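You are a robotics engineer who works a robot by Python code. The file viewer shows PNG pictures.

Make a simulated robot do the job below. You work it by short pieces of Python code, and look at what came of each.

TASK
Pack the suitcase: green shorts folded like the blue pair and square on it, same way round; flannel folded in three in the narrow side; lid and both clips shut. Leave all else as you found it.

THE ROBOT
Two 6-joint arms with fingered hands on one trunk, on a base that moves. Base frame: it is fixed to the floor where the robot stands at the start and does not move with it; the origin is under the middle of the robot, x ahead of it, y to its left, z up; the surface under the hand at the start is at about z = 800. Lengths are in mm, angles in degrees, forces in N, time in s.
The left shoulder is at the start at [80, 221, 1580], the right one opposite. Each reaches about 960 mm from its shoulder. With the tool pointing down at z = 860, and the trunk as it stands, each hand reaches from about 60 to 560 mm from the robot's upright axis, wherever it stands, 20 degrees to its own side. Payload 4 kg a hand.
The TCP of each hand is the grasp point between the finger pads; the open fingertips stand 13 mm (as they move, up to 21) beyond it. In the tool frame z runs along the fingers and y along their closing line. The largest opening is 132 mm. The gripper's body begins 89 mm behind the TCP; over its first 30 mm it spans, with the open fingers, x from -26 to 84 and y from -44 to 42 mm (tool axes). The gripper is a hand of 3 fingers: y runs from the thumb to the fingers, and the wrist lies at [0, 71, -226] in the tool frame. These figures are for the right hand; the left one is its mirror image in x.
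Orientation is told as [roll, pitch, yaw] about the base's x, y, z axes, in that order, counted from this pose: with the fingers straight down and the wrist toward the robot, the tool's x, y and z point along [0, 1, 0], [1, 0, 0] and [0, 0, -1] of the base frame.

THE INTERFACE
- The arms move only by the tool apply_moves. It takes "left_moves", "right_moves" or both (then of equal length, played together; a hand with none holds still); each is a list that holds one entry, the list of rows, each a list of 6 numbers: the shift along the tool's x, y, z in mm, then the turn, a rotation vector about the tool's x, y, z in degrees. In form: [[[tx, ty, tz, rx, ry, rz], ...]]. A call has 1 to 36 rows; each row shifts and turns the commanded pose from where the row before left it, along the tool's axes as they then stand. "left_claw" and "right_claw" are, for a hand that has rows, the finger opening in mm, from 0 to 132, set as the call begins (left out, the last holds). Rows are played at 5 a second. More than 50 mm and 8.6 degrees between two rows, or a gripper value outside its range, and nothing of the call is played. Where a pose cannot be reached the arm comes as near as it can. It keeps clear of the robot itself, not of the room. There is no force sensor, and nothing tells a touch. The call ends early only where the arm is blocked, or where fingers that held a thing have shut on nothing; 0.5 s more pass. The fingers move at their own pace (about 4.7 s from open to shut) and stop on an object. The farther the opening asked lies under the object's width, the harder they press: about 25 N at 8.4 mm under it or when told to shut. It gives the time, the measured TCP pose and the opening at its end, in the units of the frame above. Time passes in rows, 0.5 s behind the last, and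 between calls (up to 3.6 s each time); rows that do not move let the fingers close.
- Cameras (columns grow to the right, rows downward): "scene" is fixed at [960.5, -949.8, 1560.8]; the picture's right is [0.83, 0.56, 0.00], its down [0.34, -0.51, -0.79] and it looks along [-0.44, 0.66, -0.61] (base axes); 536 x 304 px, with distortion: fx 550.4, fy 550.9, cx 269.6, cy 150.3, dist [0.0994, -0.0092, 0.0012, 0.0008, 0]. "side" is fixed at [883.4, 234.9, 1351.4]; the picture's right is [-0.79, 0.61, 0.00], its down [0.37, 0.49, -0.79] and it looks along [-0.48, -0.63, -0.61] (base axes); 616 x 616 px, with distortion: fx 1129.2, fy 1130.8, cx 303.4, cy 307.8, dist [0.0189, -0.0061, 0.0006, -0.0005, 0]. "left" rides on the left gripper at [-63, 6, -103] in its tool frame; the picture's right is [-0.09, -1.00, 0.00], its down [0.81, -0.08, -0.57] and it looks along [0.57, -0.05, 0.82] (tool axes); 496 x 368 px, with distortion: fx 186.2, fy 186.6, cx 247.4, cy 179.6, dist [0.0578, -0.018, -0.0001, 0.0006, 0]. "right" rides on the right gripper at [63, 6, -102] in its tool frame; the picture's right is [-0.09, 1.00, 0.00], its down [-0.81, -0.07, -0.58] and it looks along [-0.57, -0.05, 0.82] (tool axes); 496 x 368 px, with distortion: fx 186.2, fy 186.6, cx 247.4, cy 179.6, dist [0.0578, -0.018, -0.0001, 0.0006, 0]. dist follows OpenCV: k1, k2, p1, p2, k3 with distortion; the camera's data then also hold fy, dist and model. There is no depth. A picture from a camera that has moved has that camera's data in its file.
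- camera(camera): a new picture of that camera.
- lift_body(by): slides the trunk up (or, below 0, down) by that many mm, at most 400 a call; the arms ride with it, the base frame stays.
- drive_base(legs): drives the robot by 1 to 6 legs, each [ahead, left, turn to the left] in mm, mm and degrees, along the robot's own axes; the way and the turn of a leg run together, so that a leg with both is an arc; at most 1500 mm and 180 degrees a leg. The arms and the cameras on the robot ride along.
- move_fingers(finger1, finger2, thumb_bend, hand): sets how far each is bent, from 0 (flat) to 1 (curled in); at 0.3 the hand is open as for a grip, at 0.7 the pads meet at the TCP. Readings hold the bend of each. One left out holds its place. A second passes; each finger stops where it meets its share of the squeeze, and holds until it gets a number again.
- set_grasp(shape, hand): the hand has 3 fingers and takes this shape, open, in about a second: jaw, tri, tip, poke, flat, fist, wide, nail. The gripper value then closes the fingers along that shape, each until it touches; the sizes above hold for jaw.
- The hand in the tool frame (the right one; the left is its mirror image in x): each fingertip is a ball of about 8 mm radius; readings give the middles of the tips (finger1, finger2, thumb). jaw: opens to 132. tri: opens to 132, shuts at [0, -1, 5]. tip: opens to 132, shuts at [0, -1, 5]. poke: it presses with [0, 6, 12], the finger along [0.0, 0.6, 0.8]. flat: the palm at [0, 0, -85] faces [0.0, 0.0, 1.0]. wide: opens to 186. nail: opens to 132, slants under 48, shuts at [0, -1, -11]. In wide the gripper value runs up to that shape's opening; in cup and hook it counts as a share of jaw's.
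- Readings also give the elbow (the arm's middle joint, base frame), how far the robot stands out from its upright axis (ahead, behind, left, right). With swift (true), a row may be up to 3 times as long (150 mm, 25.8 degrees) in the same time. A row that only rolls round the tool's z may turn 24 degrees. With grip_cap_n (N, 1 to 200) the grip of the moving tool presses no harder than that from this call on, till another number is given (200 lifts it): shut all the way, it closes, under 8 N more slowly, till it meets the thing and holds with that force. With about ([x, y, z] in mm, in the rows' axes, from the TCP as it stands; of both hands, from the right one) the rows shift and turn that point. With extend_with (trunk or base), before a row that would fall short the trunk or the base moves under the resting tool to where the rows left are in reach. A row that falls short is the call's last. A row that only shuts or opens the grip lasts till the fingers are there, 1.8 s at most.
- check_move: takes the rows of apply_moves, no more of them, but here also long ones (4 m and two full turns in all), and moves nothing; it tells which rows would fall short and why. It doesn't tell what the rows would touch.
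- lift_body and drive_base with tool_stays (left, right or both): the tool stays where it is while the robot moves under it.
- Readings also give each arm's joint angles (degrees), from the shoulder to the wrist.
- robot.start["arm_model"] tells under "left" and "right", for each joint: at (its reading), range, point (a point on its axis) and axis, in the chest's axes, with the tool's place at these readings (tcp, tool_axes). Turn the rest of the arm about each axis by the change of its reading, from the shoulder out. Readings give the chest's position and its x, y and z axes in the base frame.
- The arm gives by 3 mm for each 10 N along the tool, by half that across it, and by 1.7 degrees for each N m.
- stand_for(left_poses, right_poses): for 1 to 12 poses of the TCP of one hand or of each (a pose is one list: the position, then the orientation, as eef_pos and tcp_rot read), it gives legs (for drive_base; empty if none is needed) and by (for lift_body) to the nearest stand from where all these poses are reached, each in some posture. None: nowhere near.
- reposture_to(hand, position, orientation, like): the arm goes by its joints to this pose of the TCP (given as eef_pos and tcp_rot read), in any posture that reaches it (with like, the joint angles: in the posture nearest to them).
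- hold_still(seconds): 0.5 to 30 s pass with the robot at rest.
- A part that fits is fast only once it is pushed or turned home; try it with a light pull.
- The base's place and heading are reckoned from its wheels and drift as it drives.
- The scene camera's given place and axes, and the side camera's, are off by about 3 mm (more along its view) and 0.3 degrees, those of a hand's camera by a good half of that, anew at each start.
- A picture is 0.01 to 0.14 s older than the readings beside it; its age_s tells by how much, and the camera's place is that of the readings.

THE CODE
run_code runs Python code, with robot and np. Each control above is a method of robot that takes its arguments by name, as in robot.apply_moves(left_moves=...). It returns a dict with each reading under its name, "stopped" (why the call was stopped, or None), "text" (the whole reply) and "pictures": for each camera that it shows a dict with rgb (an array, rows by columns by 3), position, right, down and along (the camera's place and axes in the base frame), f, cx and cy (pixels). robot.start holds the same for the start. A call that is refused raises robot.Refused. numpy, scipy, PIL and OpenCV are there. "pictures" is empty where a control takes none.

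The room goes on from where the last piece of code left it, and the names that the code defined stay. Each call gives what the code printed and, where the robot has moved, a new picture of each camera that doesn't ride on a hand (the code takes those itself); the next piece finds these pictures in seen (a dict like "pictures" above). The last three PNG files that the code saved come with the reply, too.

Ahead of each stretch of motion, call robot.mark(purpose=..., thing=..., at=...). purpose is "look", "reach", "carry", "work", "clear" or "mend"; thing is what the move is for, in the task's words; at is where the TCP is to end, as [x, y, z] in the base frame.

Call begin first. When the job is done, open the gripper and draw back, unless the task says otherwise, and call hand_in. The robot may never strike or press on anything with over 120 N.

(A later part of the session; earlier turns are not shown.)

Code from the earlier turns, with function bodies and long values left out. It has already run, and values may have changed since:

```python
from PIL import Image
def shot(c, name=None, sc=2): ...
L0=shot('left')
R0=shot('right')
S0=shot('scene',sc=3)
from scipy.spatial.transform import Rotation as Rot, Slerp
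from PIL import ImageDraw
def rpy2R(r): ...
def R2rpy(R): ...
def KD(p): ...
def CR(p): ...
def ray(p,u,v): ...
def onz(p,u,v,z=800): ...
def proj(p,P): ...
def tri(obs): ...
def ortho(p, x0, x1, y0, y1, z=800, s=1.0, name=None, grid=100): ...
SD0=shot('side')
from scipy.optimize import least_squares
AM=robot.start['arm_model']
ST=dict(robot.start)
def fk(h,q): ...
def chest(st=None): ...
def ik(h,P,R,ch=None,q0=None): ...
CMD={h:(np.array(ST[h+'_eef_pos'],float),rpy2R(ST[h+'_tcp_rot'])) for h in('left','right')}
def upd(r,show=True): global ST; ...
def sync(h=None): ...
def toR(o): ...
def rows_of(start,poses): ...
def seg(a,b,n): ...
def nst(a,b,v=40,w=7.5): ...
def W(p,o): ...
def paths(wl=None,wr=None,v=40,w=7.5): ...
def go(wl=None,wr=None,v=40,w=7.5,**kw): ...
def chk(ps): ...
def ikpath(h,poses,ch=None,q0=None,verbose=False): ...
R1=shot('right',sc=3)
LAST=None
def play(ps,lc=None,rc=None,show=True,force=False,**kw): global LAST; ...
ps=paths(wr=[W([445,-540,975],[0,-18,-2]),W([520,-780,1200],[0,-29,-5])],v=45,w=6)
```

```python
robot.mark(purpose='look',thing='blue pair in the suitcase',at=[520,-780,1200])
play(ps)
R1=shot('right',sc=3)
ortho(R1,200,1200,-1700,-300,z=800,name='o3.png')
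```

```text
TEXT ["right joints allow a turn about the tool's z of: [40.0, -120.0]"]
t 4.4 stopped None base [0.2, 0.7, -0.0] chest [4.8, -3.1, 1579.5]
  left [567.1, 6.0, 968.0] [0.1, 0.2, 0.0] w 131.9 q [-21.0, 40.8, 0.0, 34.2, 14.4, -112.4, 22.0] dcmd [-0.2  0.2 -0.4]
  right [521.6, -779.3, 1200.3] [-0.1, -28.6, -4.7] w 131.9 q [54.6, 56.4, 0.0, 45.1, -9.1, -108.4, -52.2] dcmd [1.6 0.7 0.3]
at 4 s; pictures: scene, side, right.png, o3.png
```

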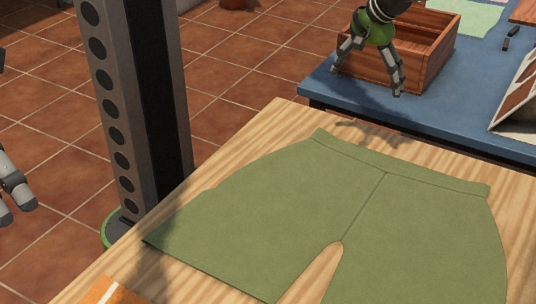

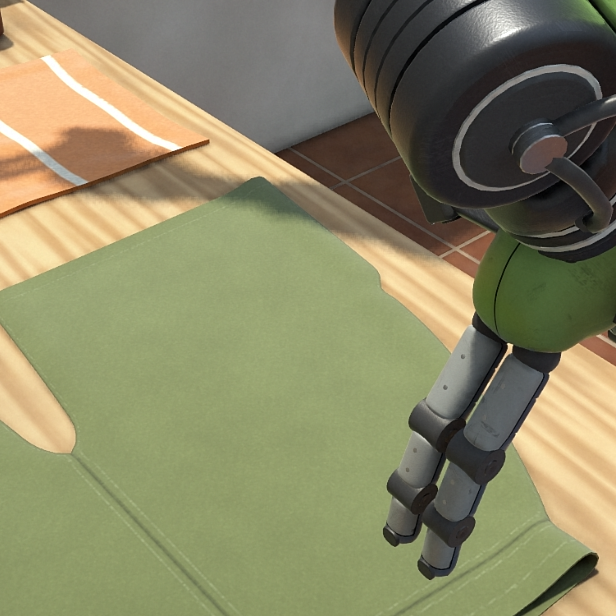

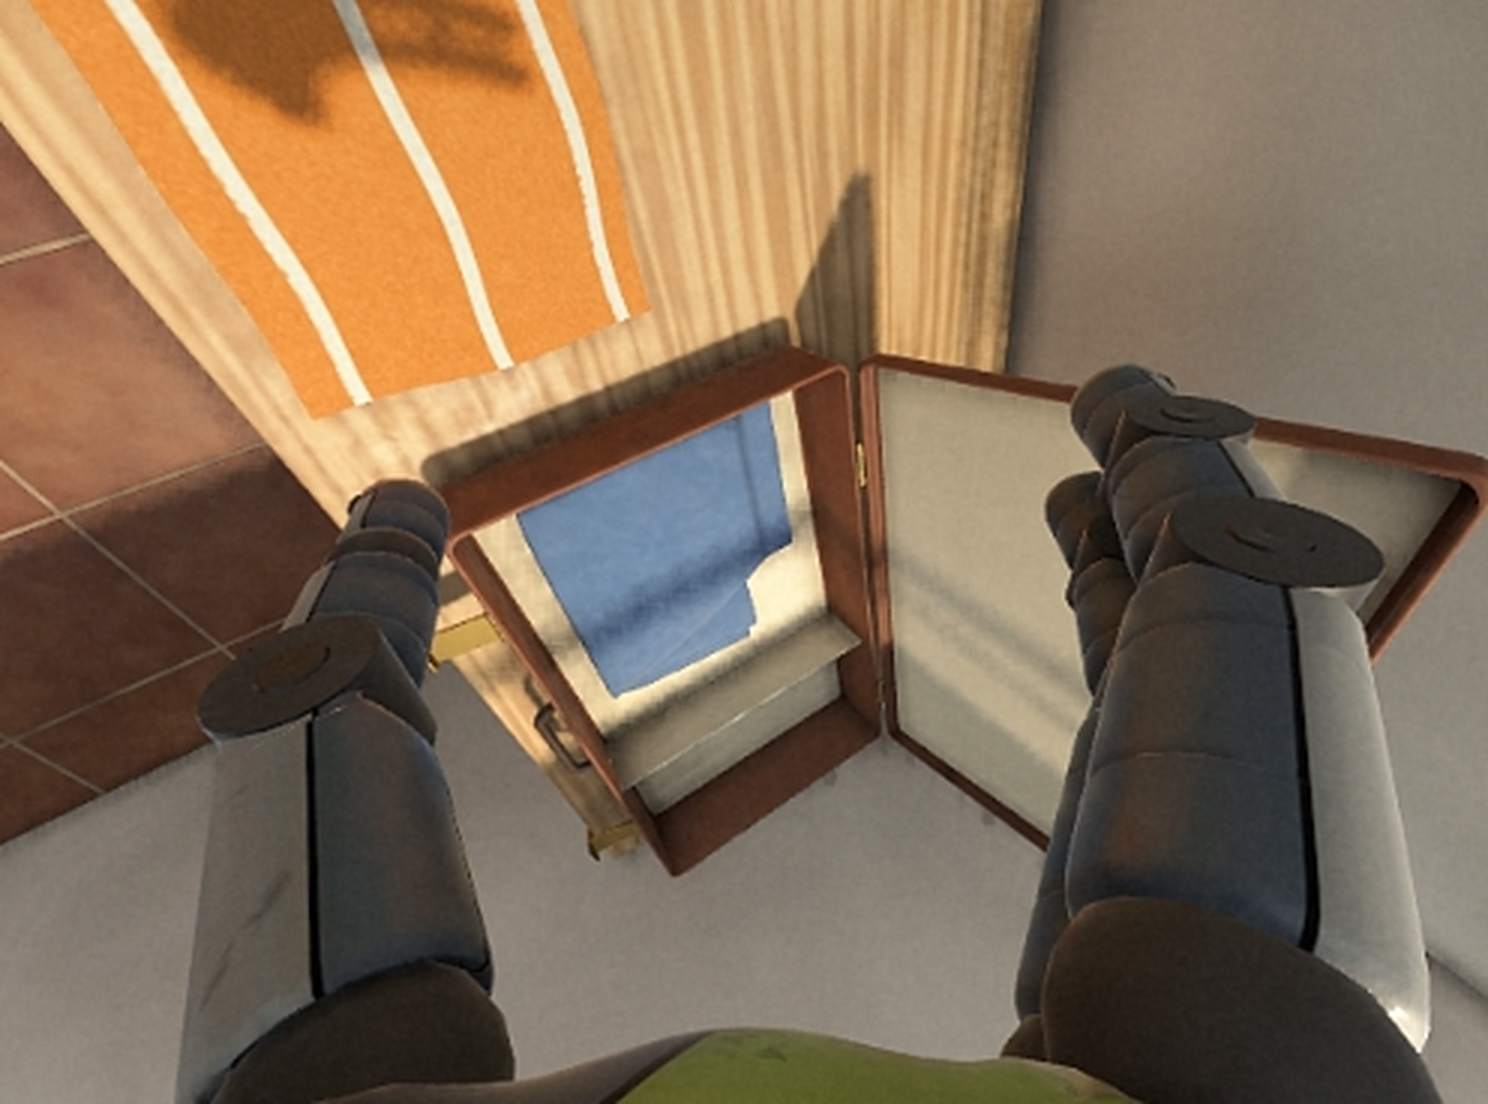

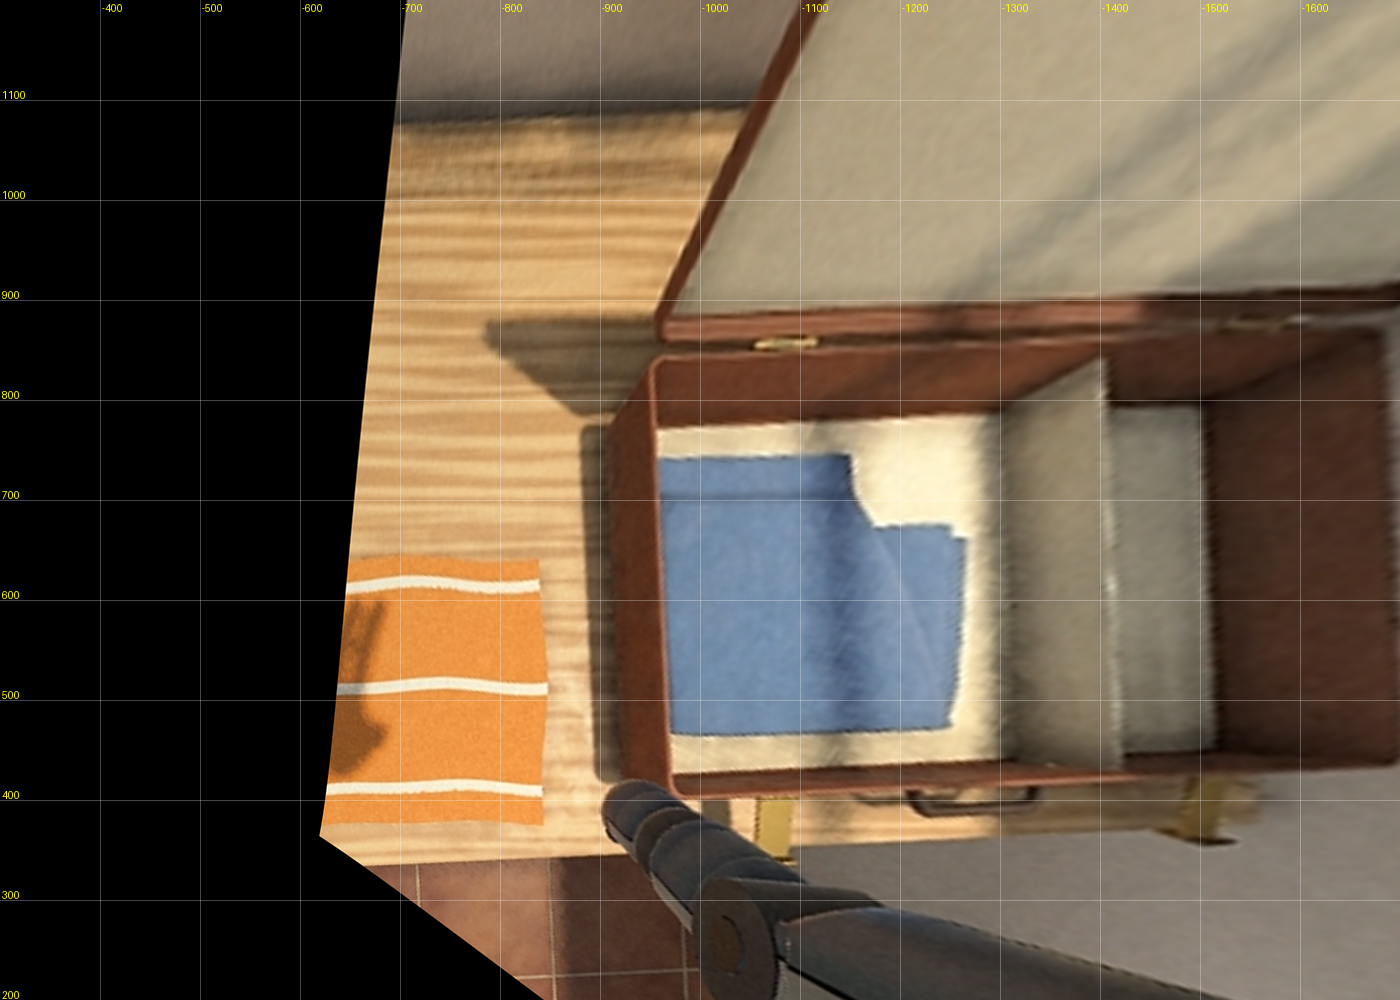

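```python
def crop(p,u0,v0,u1,v1,sc,name,gam=None):
    a=p['rgb'][v0:v1,u0:u1]
    if gam: a=np.clip((a.astype(float)-gam[0])/(gam[1]-gam[0])*255,0,255).astype(np.uint8)
    im=Image.fromarray(a).resize(((u1-u0)*sc,(v1-v0)*sc),Image.BICUBIC); im.save(name); return im
crop(R1,150,110,300,260,8,'c1.png')
# crotch point, scene & side
print(tri([(S0,1021/3-.33,722/3-.33),(SD0,71,453)]))
print(tri([(S0,426/3-.33,722/3-.33),(SD0,261,177),(R0,434/2-.25,337/2-.25)]))
print(tri([(S0,313/3-.33,820/3-.33),(SD0,209,141),(R0,456/2-.25,436/2-.25)]))
print(tri([(S0,832/3-.33,291/3-.33),(L0,821/2-.25,322/2-.25)]))
print(tri([(S0,1158/3-.33,517/3-.33),(L0,325/2-.25,57/2-.25)]))
print(tri([(R1,313/3-.33,419/3-.33),(SD0,70,50)]))
ortho(R1,400,850,-1350,-900,z=805,s=2.5,name='o3.png',grid=50)
```

```text
(array([ 676.43606881, -290.91881164,  807.86432015]), [1.2, 1.2])
(array([ 371.7261789 , -493.78844207,  810.72581126]), [1.7, 2.6, 2.7])
(array([ 370.2419307 , -582.47086863,  807.66807577]), [1.0, 2.6, 2.4])
(array([299.63193272,  70.8060997 , 801.2097299 ]), [1.0, 1.0])
(array([664.38495909, -62.8513045 , 809.06292483]), [1.3, 1.3])
(array([ 380.37826528, -839.83503423,  812.8482725 ]), [2.3, 2.3])
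at 4 s; pictures: c1.png, o3.png
```

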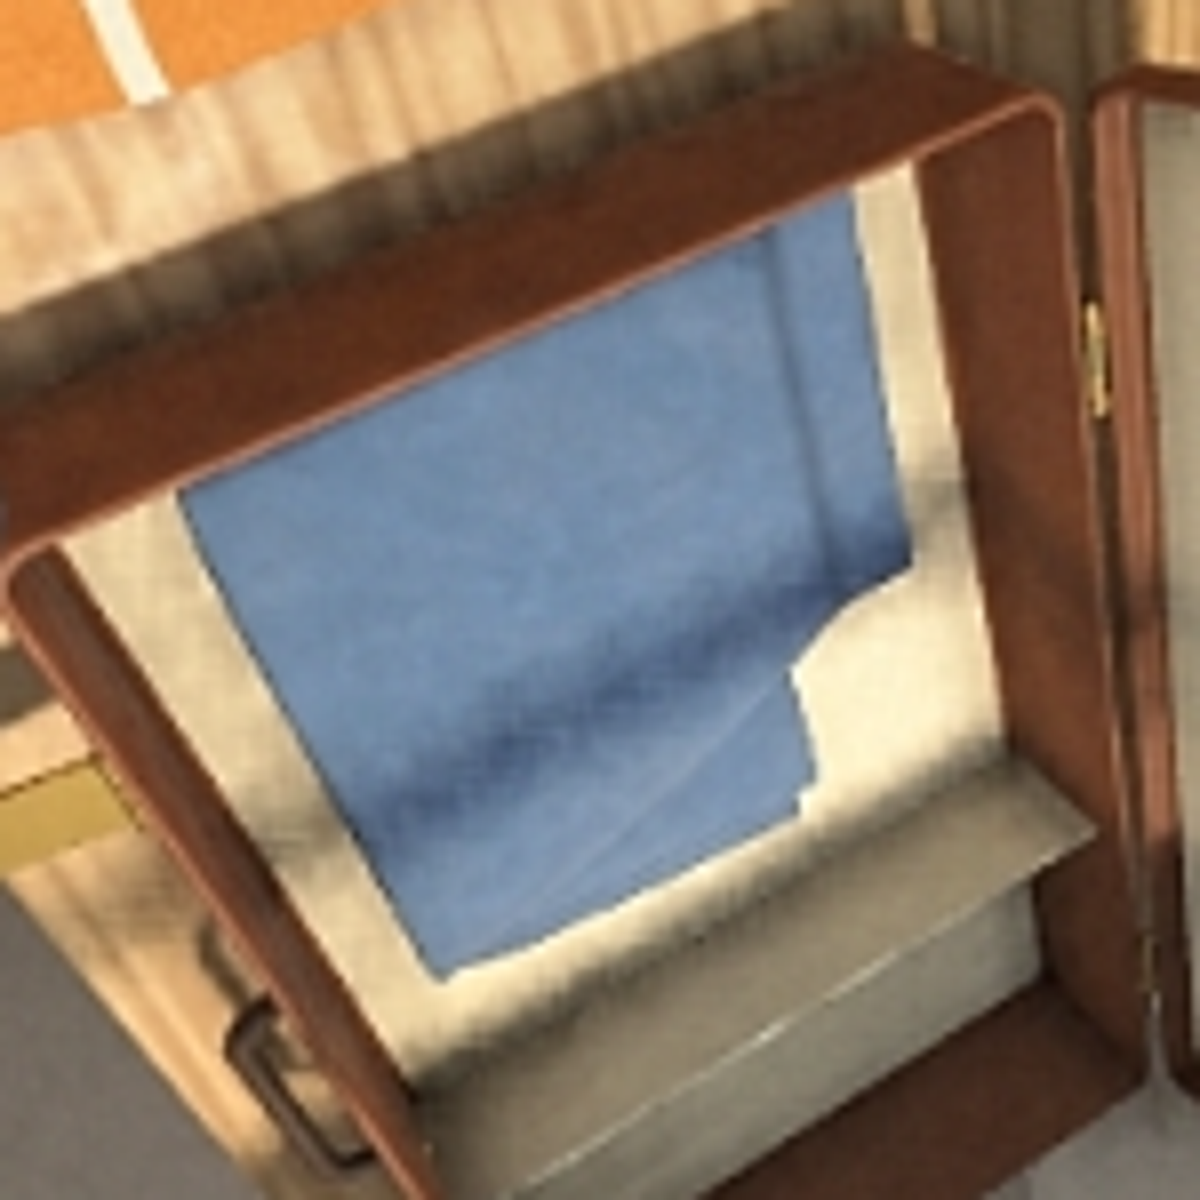

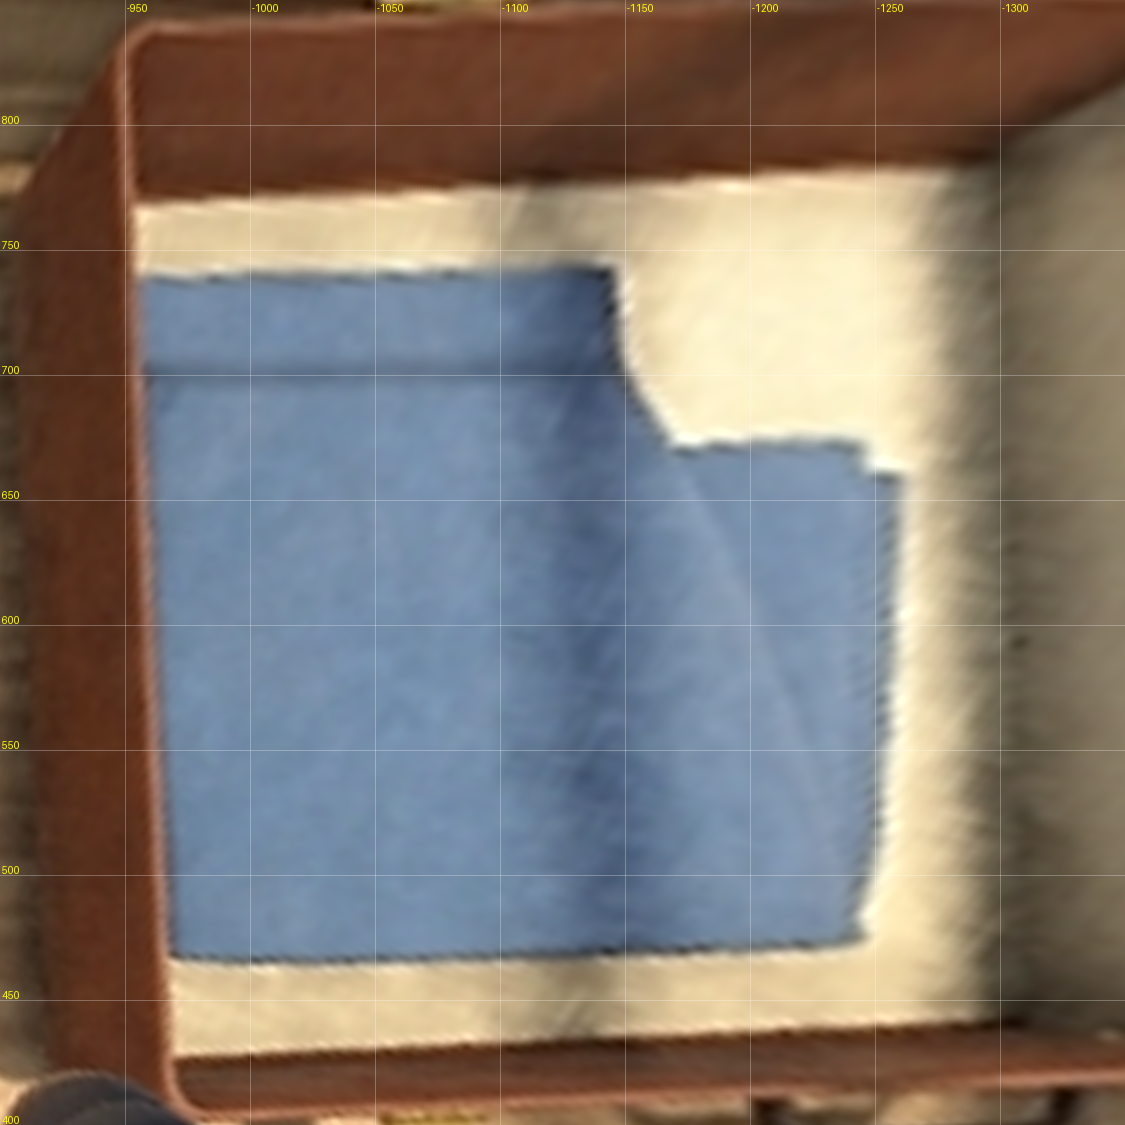

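```python
S1=shot('scene',sc=3); L1=shot('left',sc=3)
crop(S1,50,0,250,280,4,'c1.png',gam=(0,170))
SD1=robot.camera(camera='side')['pictures']['side']
crop(L1,250,0,496,260,4,'c2.png',gam=(0,170))
```

```text
at 4 s; pictures: left.png, c1.png, c2.png
```

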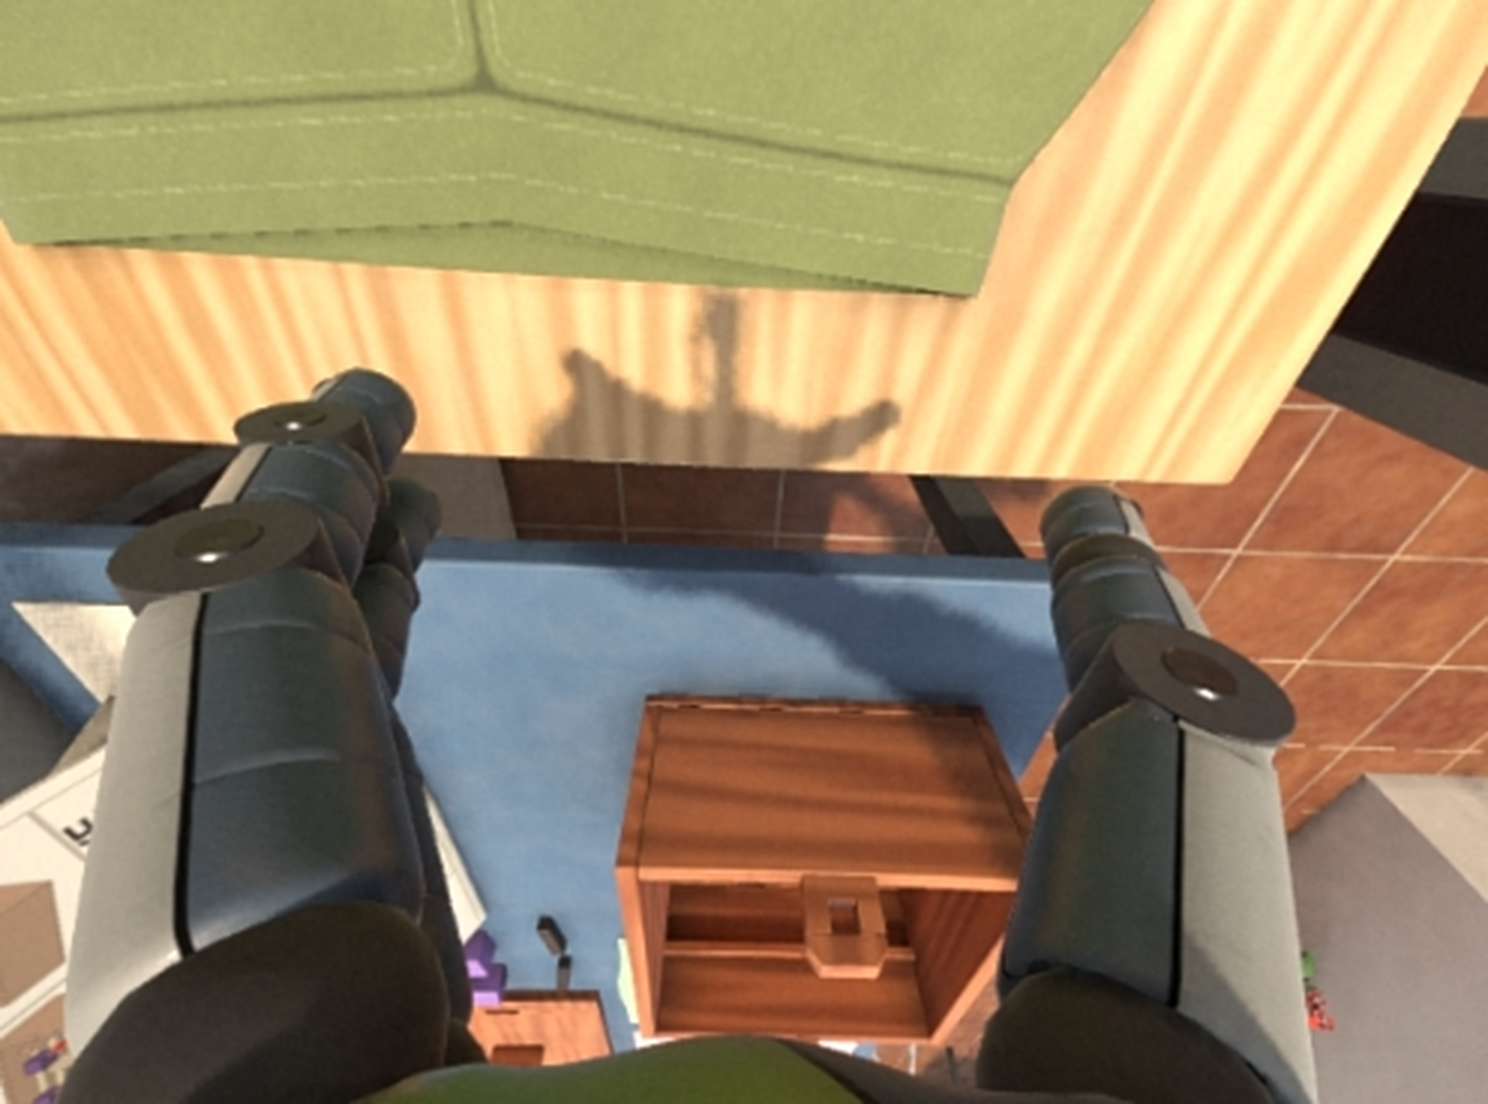

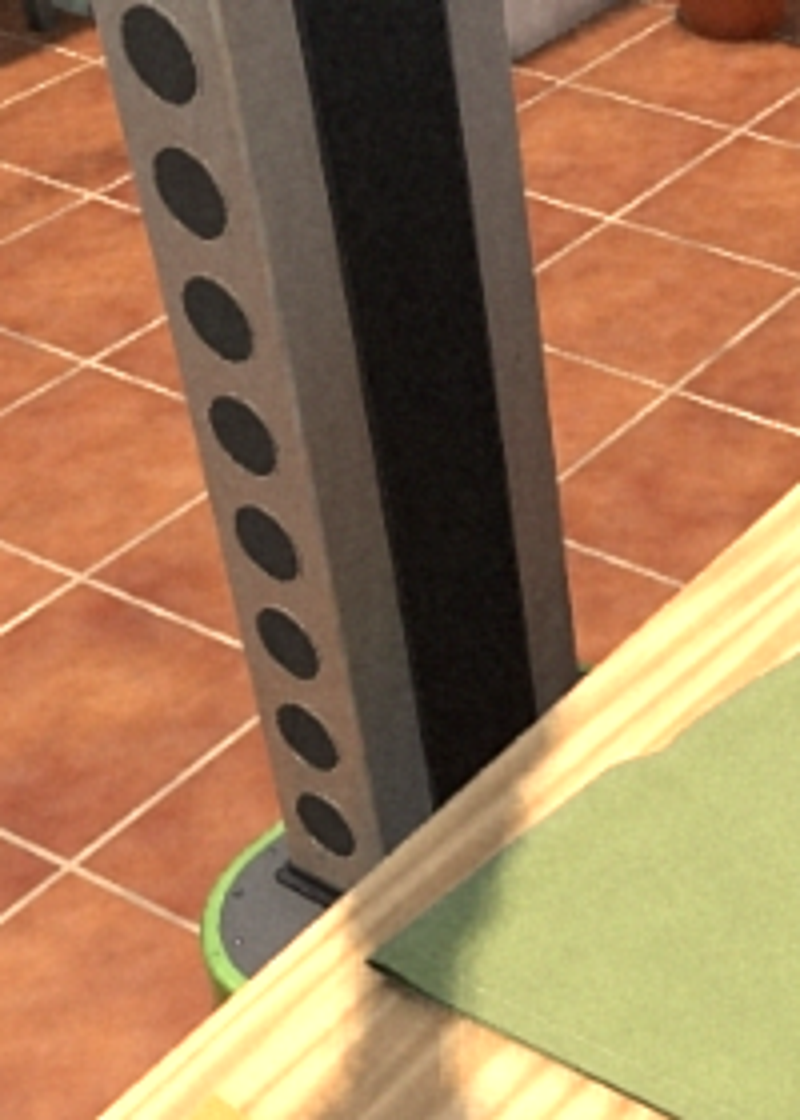

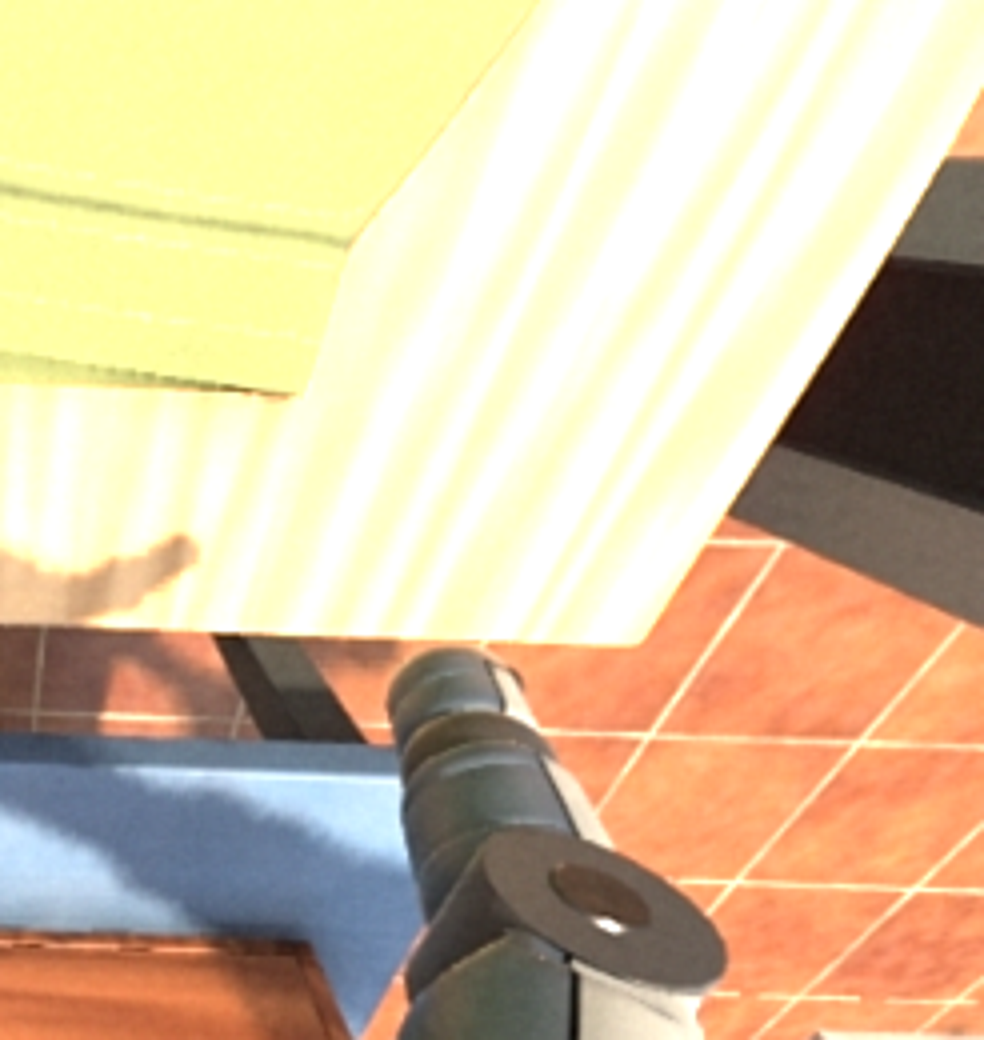

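```python
def cp(u,v,u0,v0,sc): return (u0+(u+.5)/sc-.5, v0+(v+.5)/sc-.5)
def slope(p,uv):
    o,d=ray(p,*uv); return o,d
for a,b in [((262,200),(524,200)),((340,640),(572,620))]:
    o,d1=slope(S1,cp(*a,50,0,4)); o,d2=slope(S1,cp(*b,50,0,4))
    k1=d1[1]/d1[0];k2=d2[1]/d2[0]; X=o[0]-2*o[1]/(k1+k2); print('front x',X,'half w',o[1]+k2*(X-o[0]))
o,d=ray(S1,*cp(290,865,50,0,4))
for y in(-120,-130,-140): print(o+d*(y-o[1])/d[1])
for z in (150,200,250):print(z,[onz(S1,*cp(u,v,50,0,4),z).round() for u,v in[(283,822),(225,875),(202,940),(228,992),(585,668)]])
# shorts outline
ortho(S1,300,1020,-560,80,z=808,s=1.6,name='o1.png',grid=50)
ortho(SD1,300,1020,-900,80,z=808,s=1.3,name='o2.png',grid=50)
ortho(L1,300,1020,-160,140,z=808,s=1.6,name='o3.png',grid=50)
```

```text
front x -65.61264072884 half w 116.40815539178516
front x -67.98426462995485 half w 120.59949600633217
[-183.93424065 -120.          265.91921227]
[-170.142553   -130.          281.52394579]
[-156.35086536 -140.          297.12867931]
150 [array([-333.,   -9.,  150.]), array([-325.,  -86.,  150.]), array([-282., -153.,  150.]), array([-218., -182.,  150.]), array([-247.,  318.,  150.])]
200 [array([-287.,  -43.,  200.]), array([-280., -117.,  200.]), array([-238., -181.,  200.]), array([-176., -209.,  200.]), array([-204.,  273.,  200.])]
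250 [array([-241.,  -76.,  250.]), array([-234., -148.,  250.]), array([-194., -209.,  250.]), array([-134., -237.,  250.]), array([-161.,  228.,  250.])]
at 4 s; pictures: o1.png, o2.png, o3.png
```

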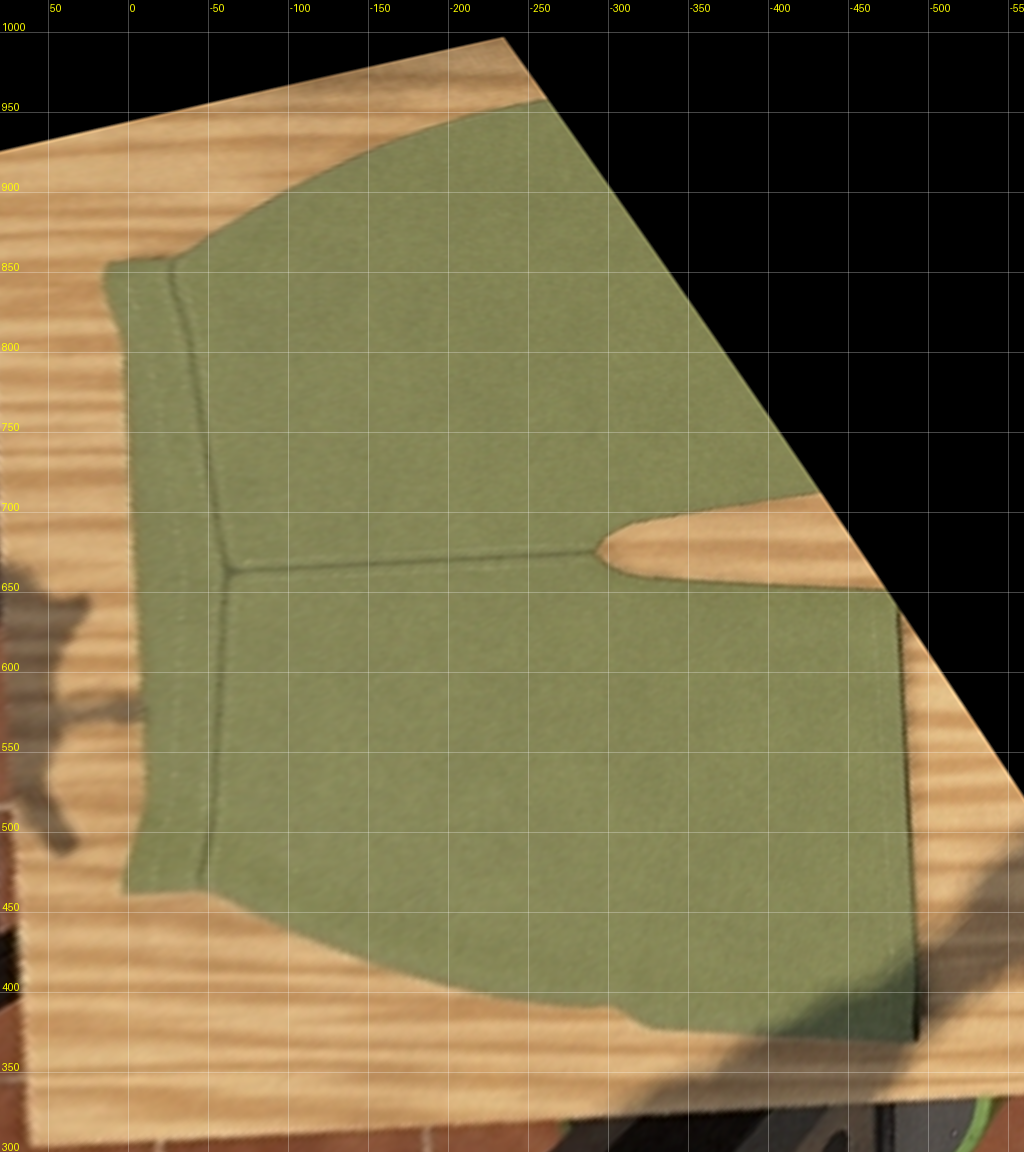

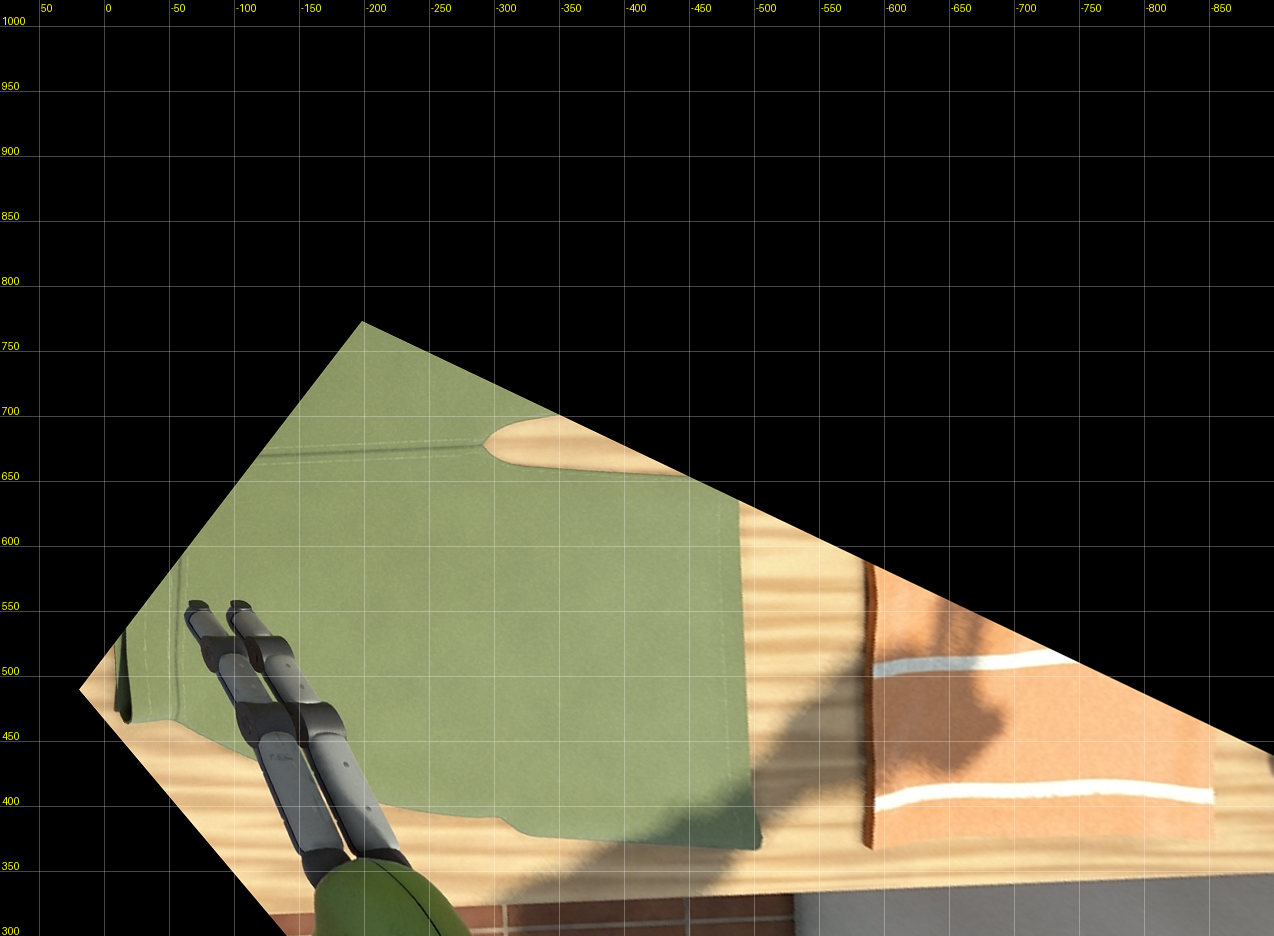

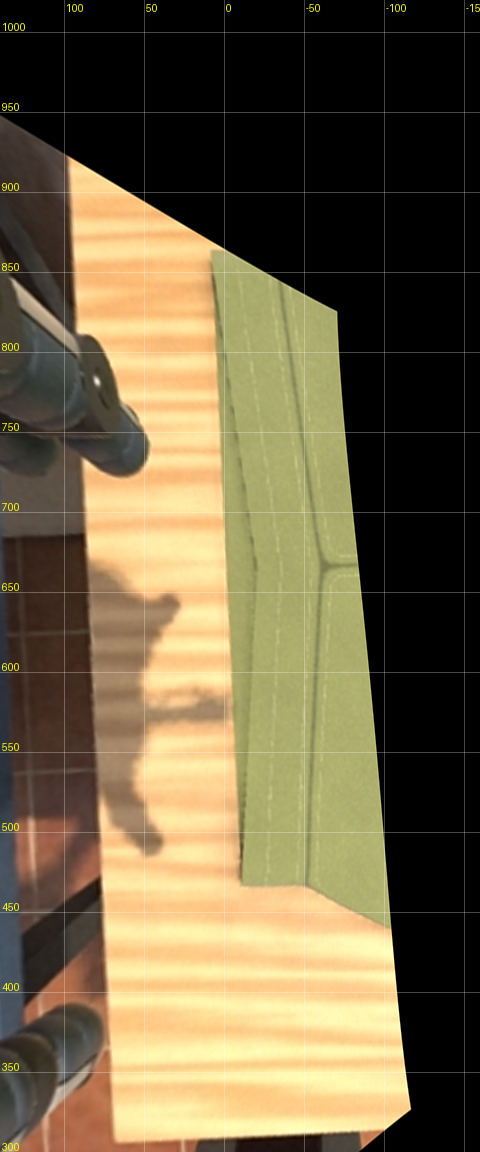

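```python
def chest_at(bx,by,hd,z):
    Rz=Rot.from_euler('z',hd,degrees=True).as_matrix()
    return np.array([bx,by,z])+Rz@[4.4,-1.8,0], Rz@np.array(robot.start['chest axes']).T
TH=np.radians(2.6)
U=np.array([np.cos(TH),np.sin(TH)*1,0]); 
# centre line from waist (661,-2) to crotch (676,-291)
C0=np.array([662.5,-2,812.]); Vd=np.array([676.5-662.5,-291+2,0]);Vd/=np.linalg.norm(Vd); Ud=np.array([-Vd[1],Vd[0],0]); print(Vd,Ud)
def arc(s,r,a): return C0+Vd*s+Ud*r*np.cos(np.radians(a))+np.array([0,0,r*np.sin(np.radians(a))])
qL=[-10,40,0,50,0,-100,0];qR=[10,40,0,50,0,-100,0]
for bx in(150,200,250):
  for cz in(1300,1380,1450):
    ch=chest_at(bx,-340,2.6,cz); out=[]
    for h,s,r,q0 in(('left',30,190,qL),('right',455,300,qR)):
        o=[]
        for a in(0,30,60,90,130,180):
            for pit in range(0,-75,-5):
                q,e=ik(h,arc(s,r,a),rpy2R([0,pit,2.6]),ch,q0)
                if e<.5 and q[5]>-113 and q[3]>8: break
            else: pit=None
            o.append(pit)
        out.append(o)
    print(bx,cz,out)
print(robot.stand_for(left_poses=[[850,-25,815,0,-10,0]],right_poses=[[985,-450,815,0,-10,0]]))
for P,o in [([170,-620,1020],[30,-20,0]),([170,-620,1050],[25,-25,0]),([200,-650,1100],[25,-25,-10])]:
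    q,e=ik('right',P,rpy2R(o)); print(P,o,q.round(),round(e,1), (rpy2R(o)@[-.57,-.05,.82]).round(2))
```

```text
[ 0.04838617 -0.9988287   0.        ] [0.9988287  0.04838617 0.        ]
150 1300 [[-10, -50, -65, -70, None, -40], [-40, -45, -70, None, None, -30]]
150 1380 [[-20, -35, -55, -60, -50, -30], [-55, -25, -60, None, None, -20]]
150 1450 [[-30, -10, -45, -50, -40, -20], [None, -30, -55, -65, -70, -15]]
200 1300 [[-35, -55, -65, None, None, -35], [-25, -55, None, None, None, -40]]
200 1380 [[-10, -40, -55, -60, -60, -25], [-35, -40, -65, None, None, -20]]
200 1450 [[-20, -30, -45, -50, -40, -20], [-55, -15, -55, -65, -70, -10]]
250 1300 [[-40, -55, -65, None, None, -35], [-15, -60, None, None, None, None]]
250 1380 [[-25, -45, -55, -60, -70, -25], [-25, -45, -65, None, None, -10]]
250 1450 [[-5, -35, -45, -50, -35, -15], [-35, -35, -60, None, None, -5]]
{'stopped': None, 'text': 'legs: None\nby: None', 'legs': None, 'by': None, 'pictures': {}}
[170, -620, 1020] [30, -20, 0] [  81.   23.    0.   67.  -20. -115. -102.] 21.1 [ 0.29 -0.08 -0.95]
[170, -620, 1050] [25, -25, 0] [  83.   19.    0.   79.  -15. -115. -102.] 33.7 [ 0.37 -0.17 -0.91]
[200, -650, 1100] [25, -25, -10] [  82.   26.    0.   71.  -10. -115.  -92.] 73.4 [ 0.34 -0.23 -0.91]
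at 4 s; pictures: scene, side
```

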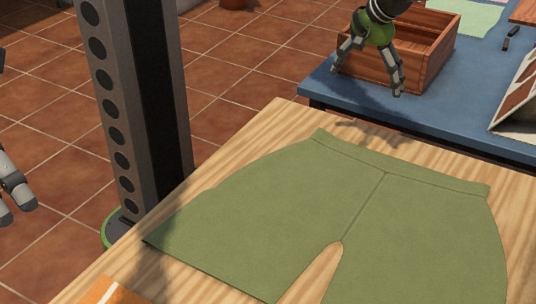

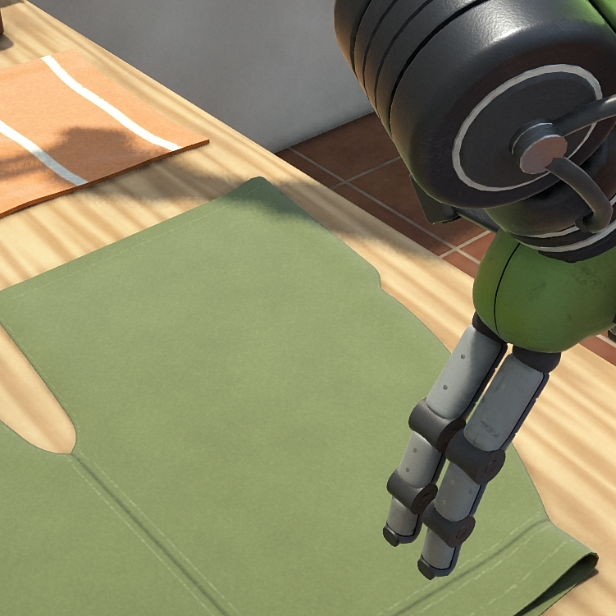

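```python
for x in(600,700,750,800,850,900,985):
    r=robot.stand_for(right_poses=[[x,-450,815,0,-10,0]]); 
    r2=robot.stand_for(left_poses=[[x-130,-25,815,0,-10,0]],right_poses=[[x,-450,815,0,-10,0]]); 
    print(x,r['legs'],r['by'],'|',r2['legs'],r2['by'])
for pit in(-25,-40):
    r2=robot.stand_for(left_poses=[[850,-25,815,0,pit,0]],right_poses=[[985,-450,815,0,pit,0]]); print(pit,r2['legs'],r2['by'])
```

```text
600 [[300.0, -300.0, 0.0]] -100.0 | [[225.0, -375.0, 0.0]] -100.0
700 [[300.0, -375.0, 0.0]] -100.0 | [[300.0, -375.0, 0.0]] -100.0
750 [[300.0, -450.0, 0.0], [0.0, 0.0, 15.0]] -100.0 | [[300.0, -450.0, 0.0], [0.0, 0.0, 15.0]] -100.0
800 [[300.0, -375.0, 0.0], [0.0, 0.0, 15.0]] -100.0 | [[300.0, -375.0, 0.0], [0.0, 0.0, 15.0]] -100.0
850 [[300.0, -300.0, 0.0], [0.0, 0.0, 15.0]] -100.0 | [[300.0, -300.0, 0.0], [0.0, 0.0, 15.0]] -100.0
900 [[300.0, -375.0, 0.0], [0.0, 0.0, 30.0]] -100.0 | None None
985 None None | None None
-25 [[300.0, -300.0, 0.0], [0.0, 0.0, 15.0]] -200.0
-40 [[300.0, -300.0, 0.0], [0.0, 0.0, 15.0]] -200.0
at 4 s; pictures: scene, side
```

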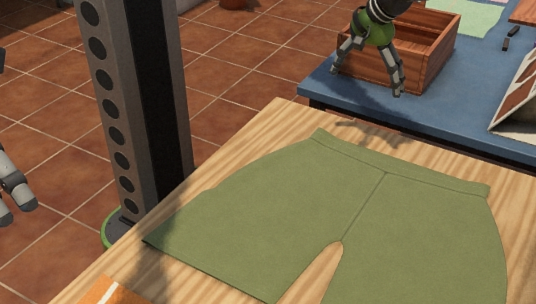

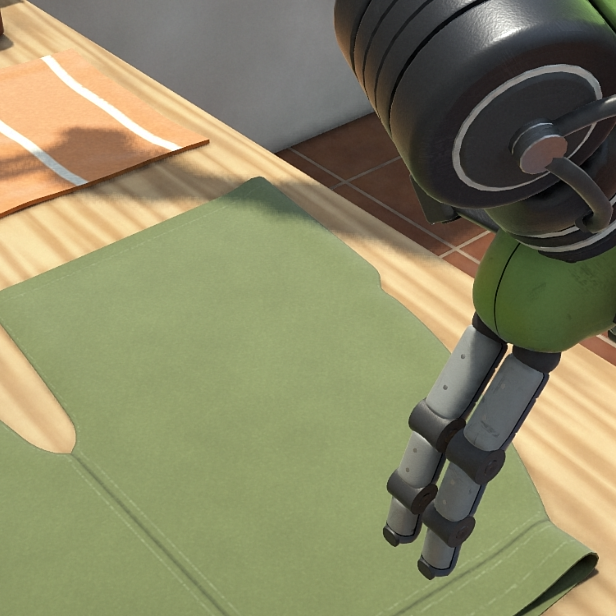

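```python
def minpitch(h,P,ch,q0,yaw=2.8,roll=0,step=5,lo=0):
    for pit in range(lo,-80,-step):
        q,e=ik(h,P,rpy2R([roll,pit,yaw]),ch,q0)
        if e<.5 and q[5]>-114 and q[3]>6: return pit
    return None
res=[]
for bx in(310,340):
 for by in(-330,-400):
  for hd in(3,10,17):
   for cz in(1300,1340,1380,1420):
    ch=chest_at(bx,by,hd,cz)
    a=minpitch('left',arc(30,190,0),ch,qL); b=minpitch('right',arc(455,300,0),ch,qR)
    res.append((bx,by,hd,cz,a,b))
for r in sorted(res,key=lambda r:-min(r[4] if r[4] is not None else -99,r[5] if r[5] is not None else -99))[:25]: print(r)
```

```text
(310, -330, 17, 1420, 0, 0)
(310, -400, 17, 1420, -5, -5)
(310, -400, 10, 1420, -15, -10)
(340, -400, 17, 1420, -15, -15)
(310, -330, 3, 1420, -20, -15)
(310, -330, 10, 1420, -20, -5)
(310, -400, 3, 1420, -20, -15)
(340, -330, 10, 1420, -20, 0)
(340, -330, 17, 1420, -20, -20)
(340, -400, 3, 1420, -20, -10)
(340, -400, 10, 1420, -20, -5)
(310, -330, 17, 1380, -25, -25)
(310, -400, 10, 1380, -25, -5)
(310, -400, 17, 1380, -25, -20)
(340, -330, 3, 1420, -25, -5)
(340, -400, 17, 1380, -25, -25)
(310, -330, 3, 1380, -30, -10)
(310, -330, 10, 1380, -30, 0)
(310, -400, 3, 1380, -30, -10)
(310, -400, 17, 1340, -30, -30)
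(340, -330, 3, 1380, -30, 0)
(340, -330, 10, 1380, -30, -25)
(340, -330, 17, 1380, -30, -30)
(340, -400, 3, 1380, -30, -5)
(340, -400, 10, 1380, -30, -20)
at 4 s; pictures: none, as the robot has not moved
```

```python
for uv in[(1040,20),(1025,180),(1008,365)]: print('table far edge',onz(R1,*cp(*uv,0,0,3),801).round())
for uv in[(499,462),(516,532)]: print('wall foot',onz(L1,*cp(*uv,0,0,3),0).round())
for uv in[(5,848),(200,745)]: print('right wall foot',onz(R1,*cp(*uv,0,0,3),0).round())
for uv in[(5,786),(190,758),(450,728),(620,702)]: pass
for uv in[(0,520),(110,508),(300,488),(415,474)]: print('right wall foot R0',onz(R0,*cp(*uv,0,0,2),0).round())
for uv in[(278,151),(365,117)]: print('right wall foot side',onz(SD1,*uv,0).round())
for uv in[(1430,953),(1487,993)]:
    o,d=ray(R1,*cp(*uv,0,0,3)); print('corner', [(o+d*(y-o[1])/d[1]).round() for y in(-1600,-1630)])
cpos,cR=chest(); p,R,pts=fk('left',ST['left_joint angles']); pts=[cpos+cR@x for x in pts]; print(np.round(pts), cpos+cR@p)
im=Image.fromarray(SD1['rgb']).resize((1232,1232)); d=ImageDraw.Draw(im)
ax=np.array(AM['left']['axis'][5]); e1=np.cross(ax,[0,0,1]);e1/=np.linalg.norm(e1);e2=np.cross(ax,e1)
for off,col in((-45,'red'),(0,'yellow'),(45,'cyan')):
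    c=[tuple(proj(SD1,pts[5]+ax*off+40*(e1*np.cos(t)+e2*np.sin(t)))*2) for t in np.linspace(0,6.29,50)]
    d.line(c,fill=col)
im.save('c1.png')
```

```text
table far edge [1075. -707.  801.]
table far edge [1083. -832.  801.]
table far edge [ 1096. -1038.   801.]
wall foot [1034.  542.    0.]
wall foot [1024.  721.    0.]
right wall foot [ -706. -1661.     0.]
right wall foot [ -344. -1627.     0.]
right wall foot R0 [-1921. -1738.    -0.]
right wall foot R0 [-1381. -1702.     0.]
right wall foot R0 [ -534. -1661.     0.]
right wall foot R0 [  -35. -1623.     0.]
right wall foot side [ -500. -1669.     0.]
right wall foot side [ -773. -1672.     0.]
corner [array([ 1157., -1600.,  1393.]), array([ 1180., -1630.,  1396.])]
corner [array([ 1160., -1600.,  1440.]), array([ 1182., -1630.,  1445.])]
[[  80.  219. 1683.]
 [  80.  219. 1580.]
 [ 149.  193. 1495.]
 [ 336.  122. 1321.]
 [ 425.   87. 1256.]
 [ 635.    7. 1195.]
 [ 590.    7. 1142.]] [564.39557981   7.19141372 969.54804653]
at 4 s; pictures: c1.png
```

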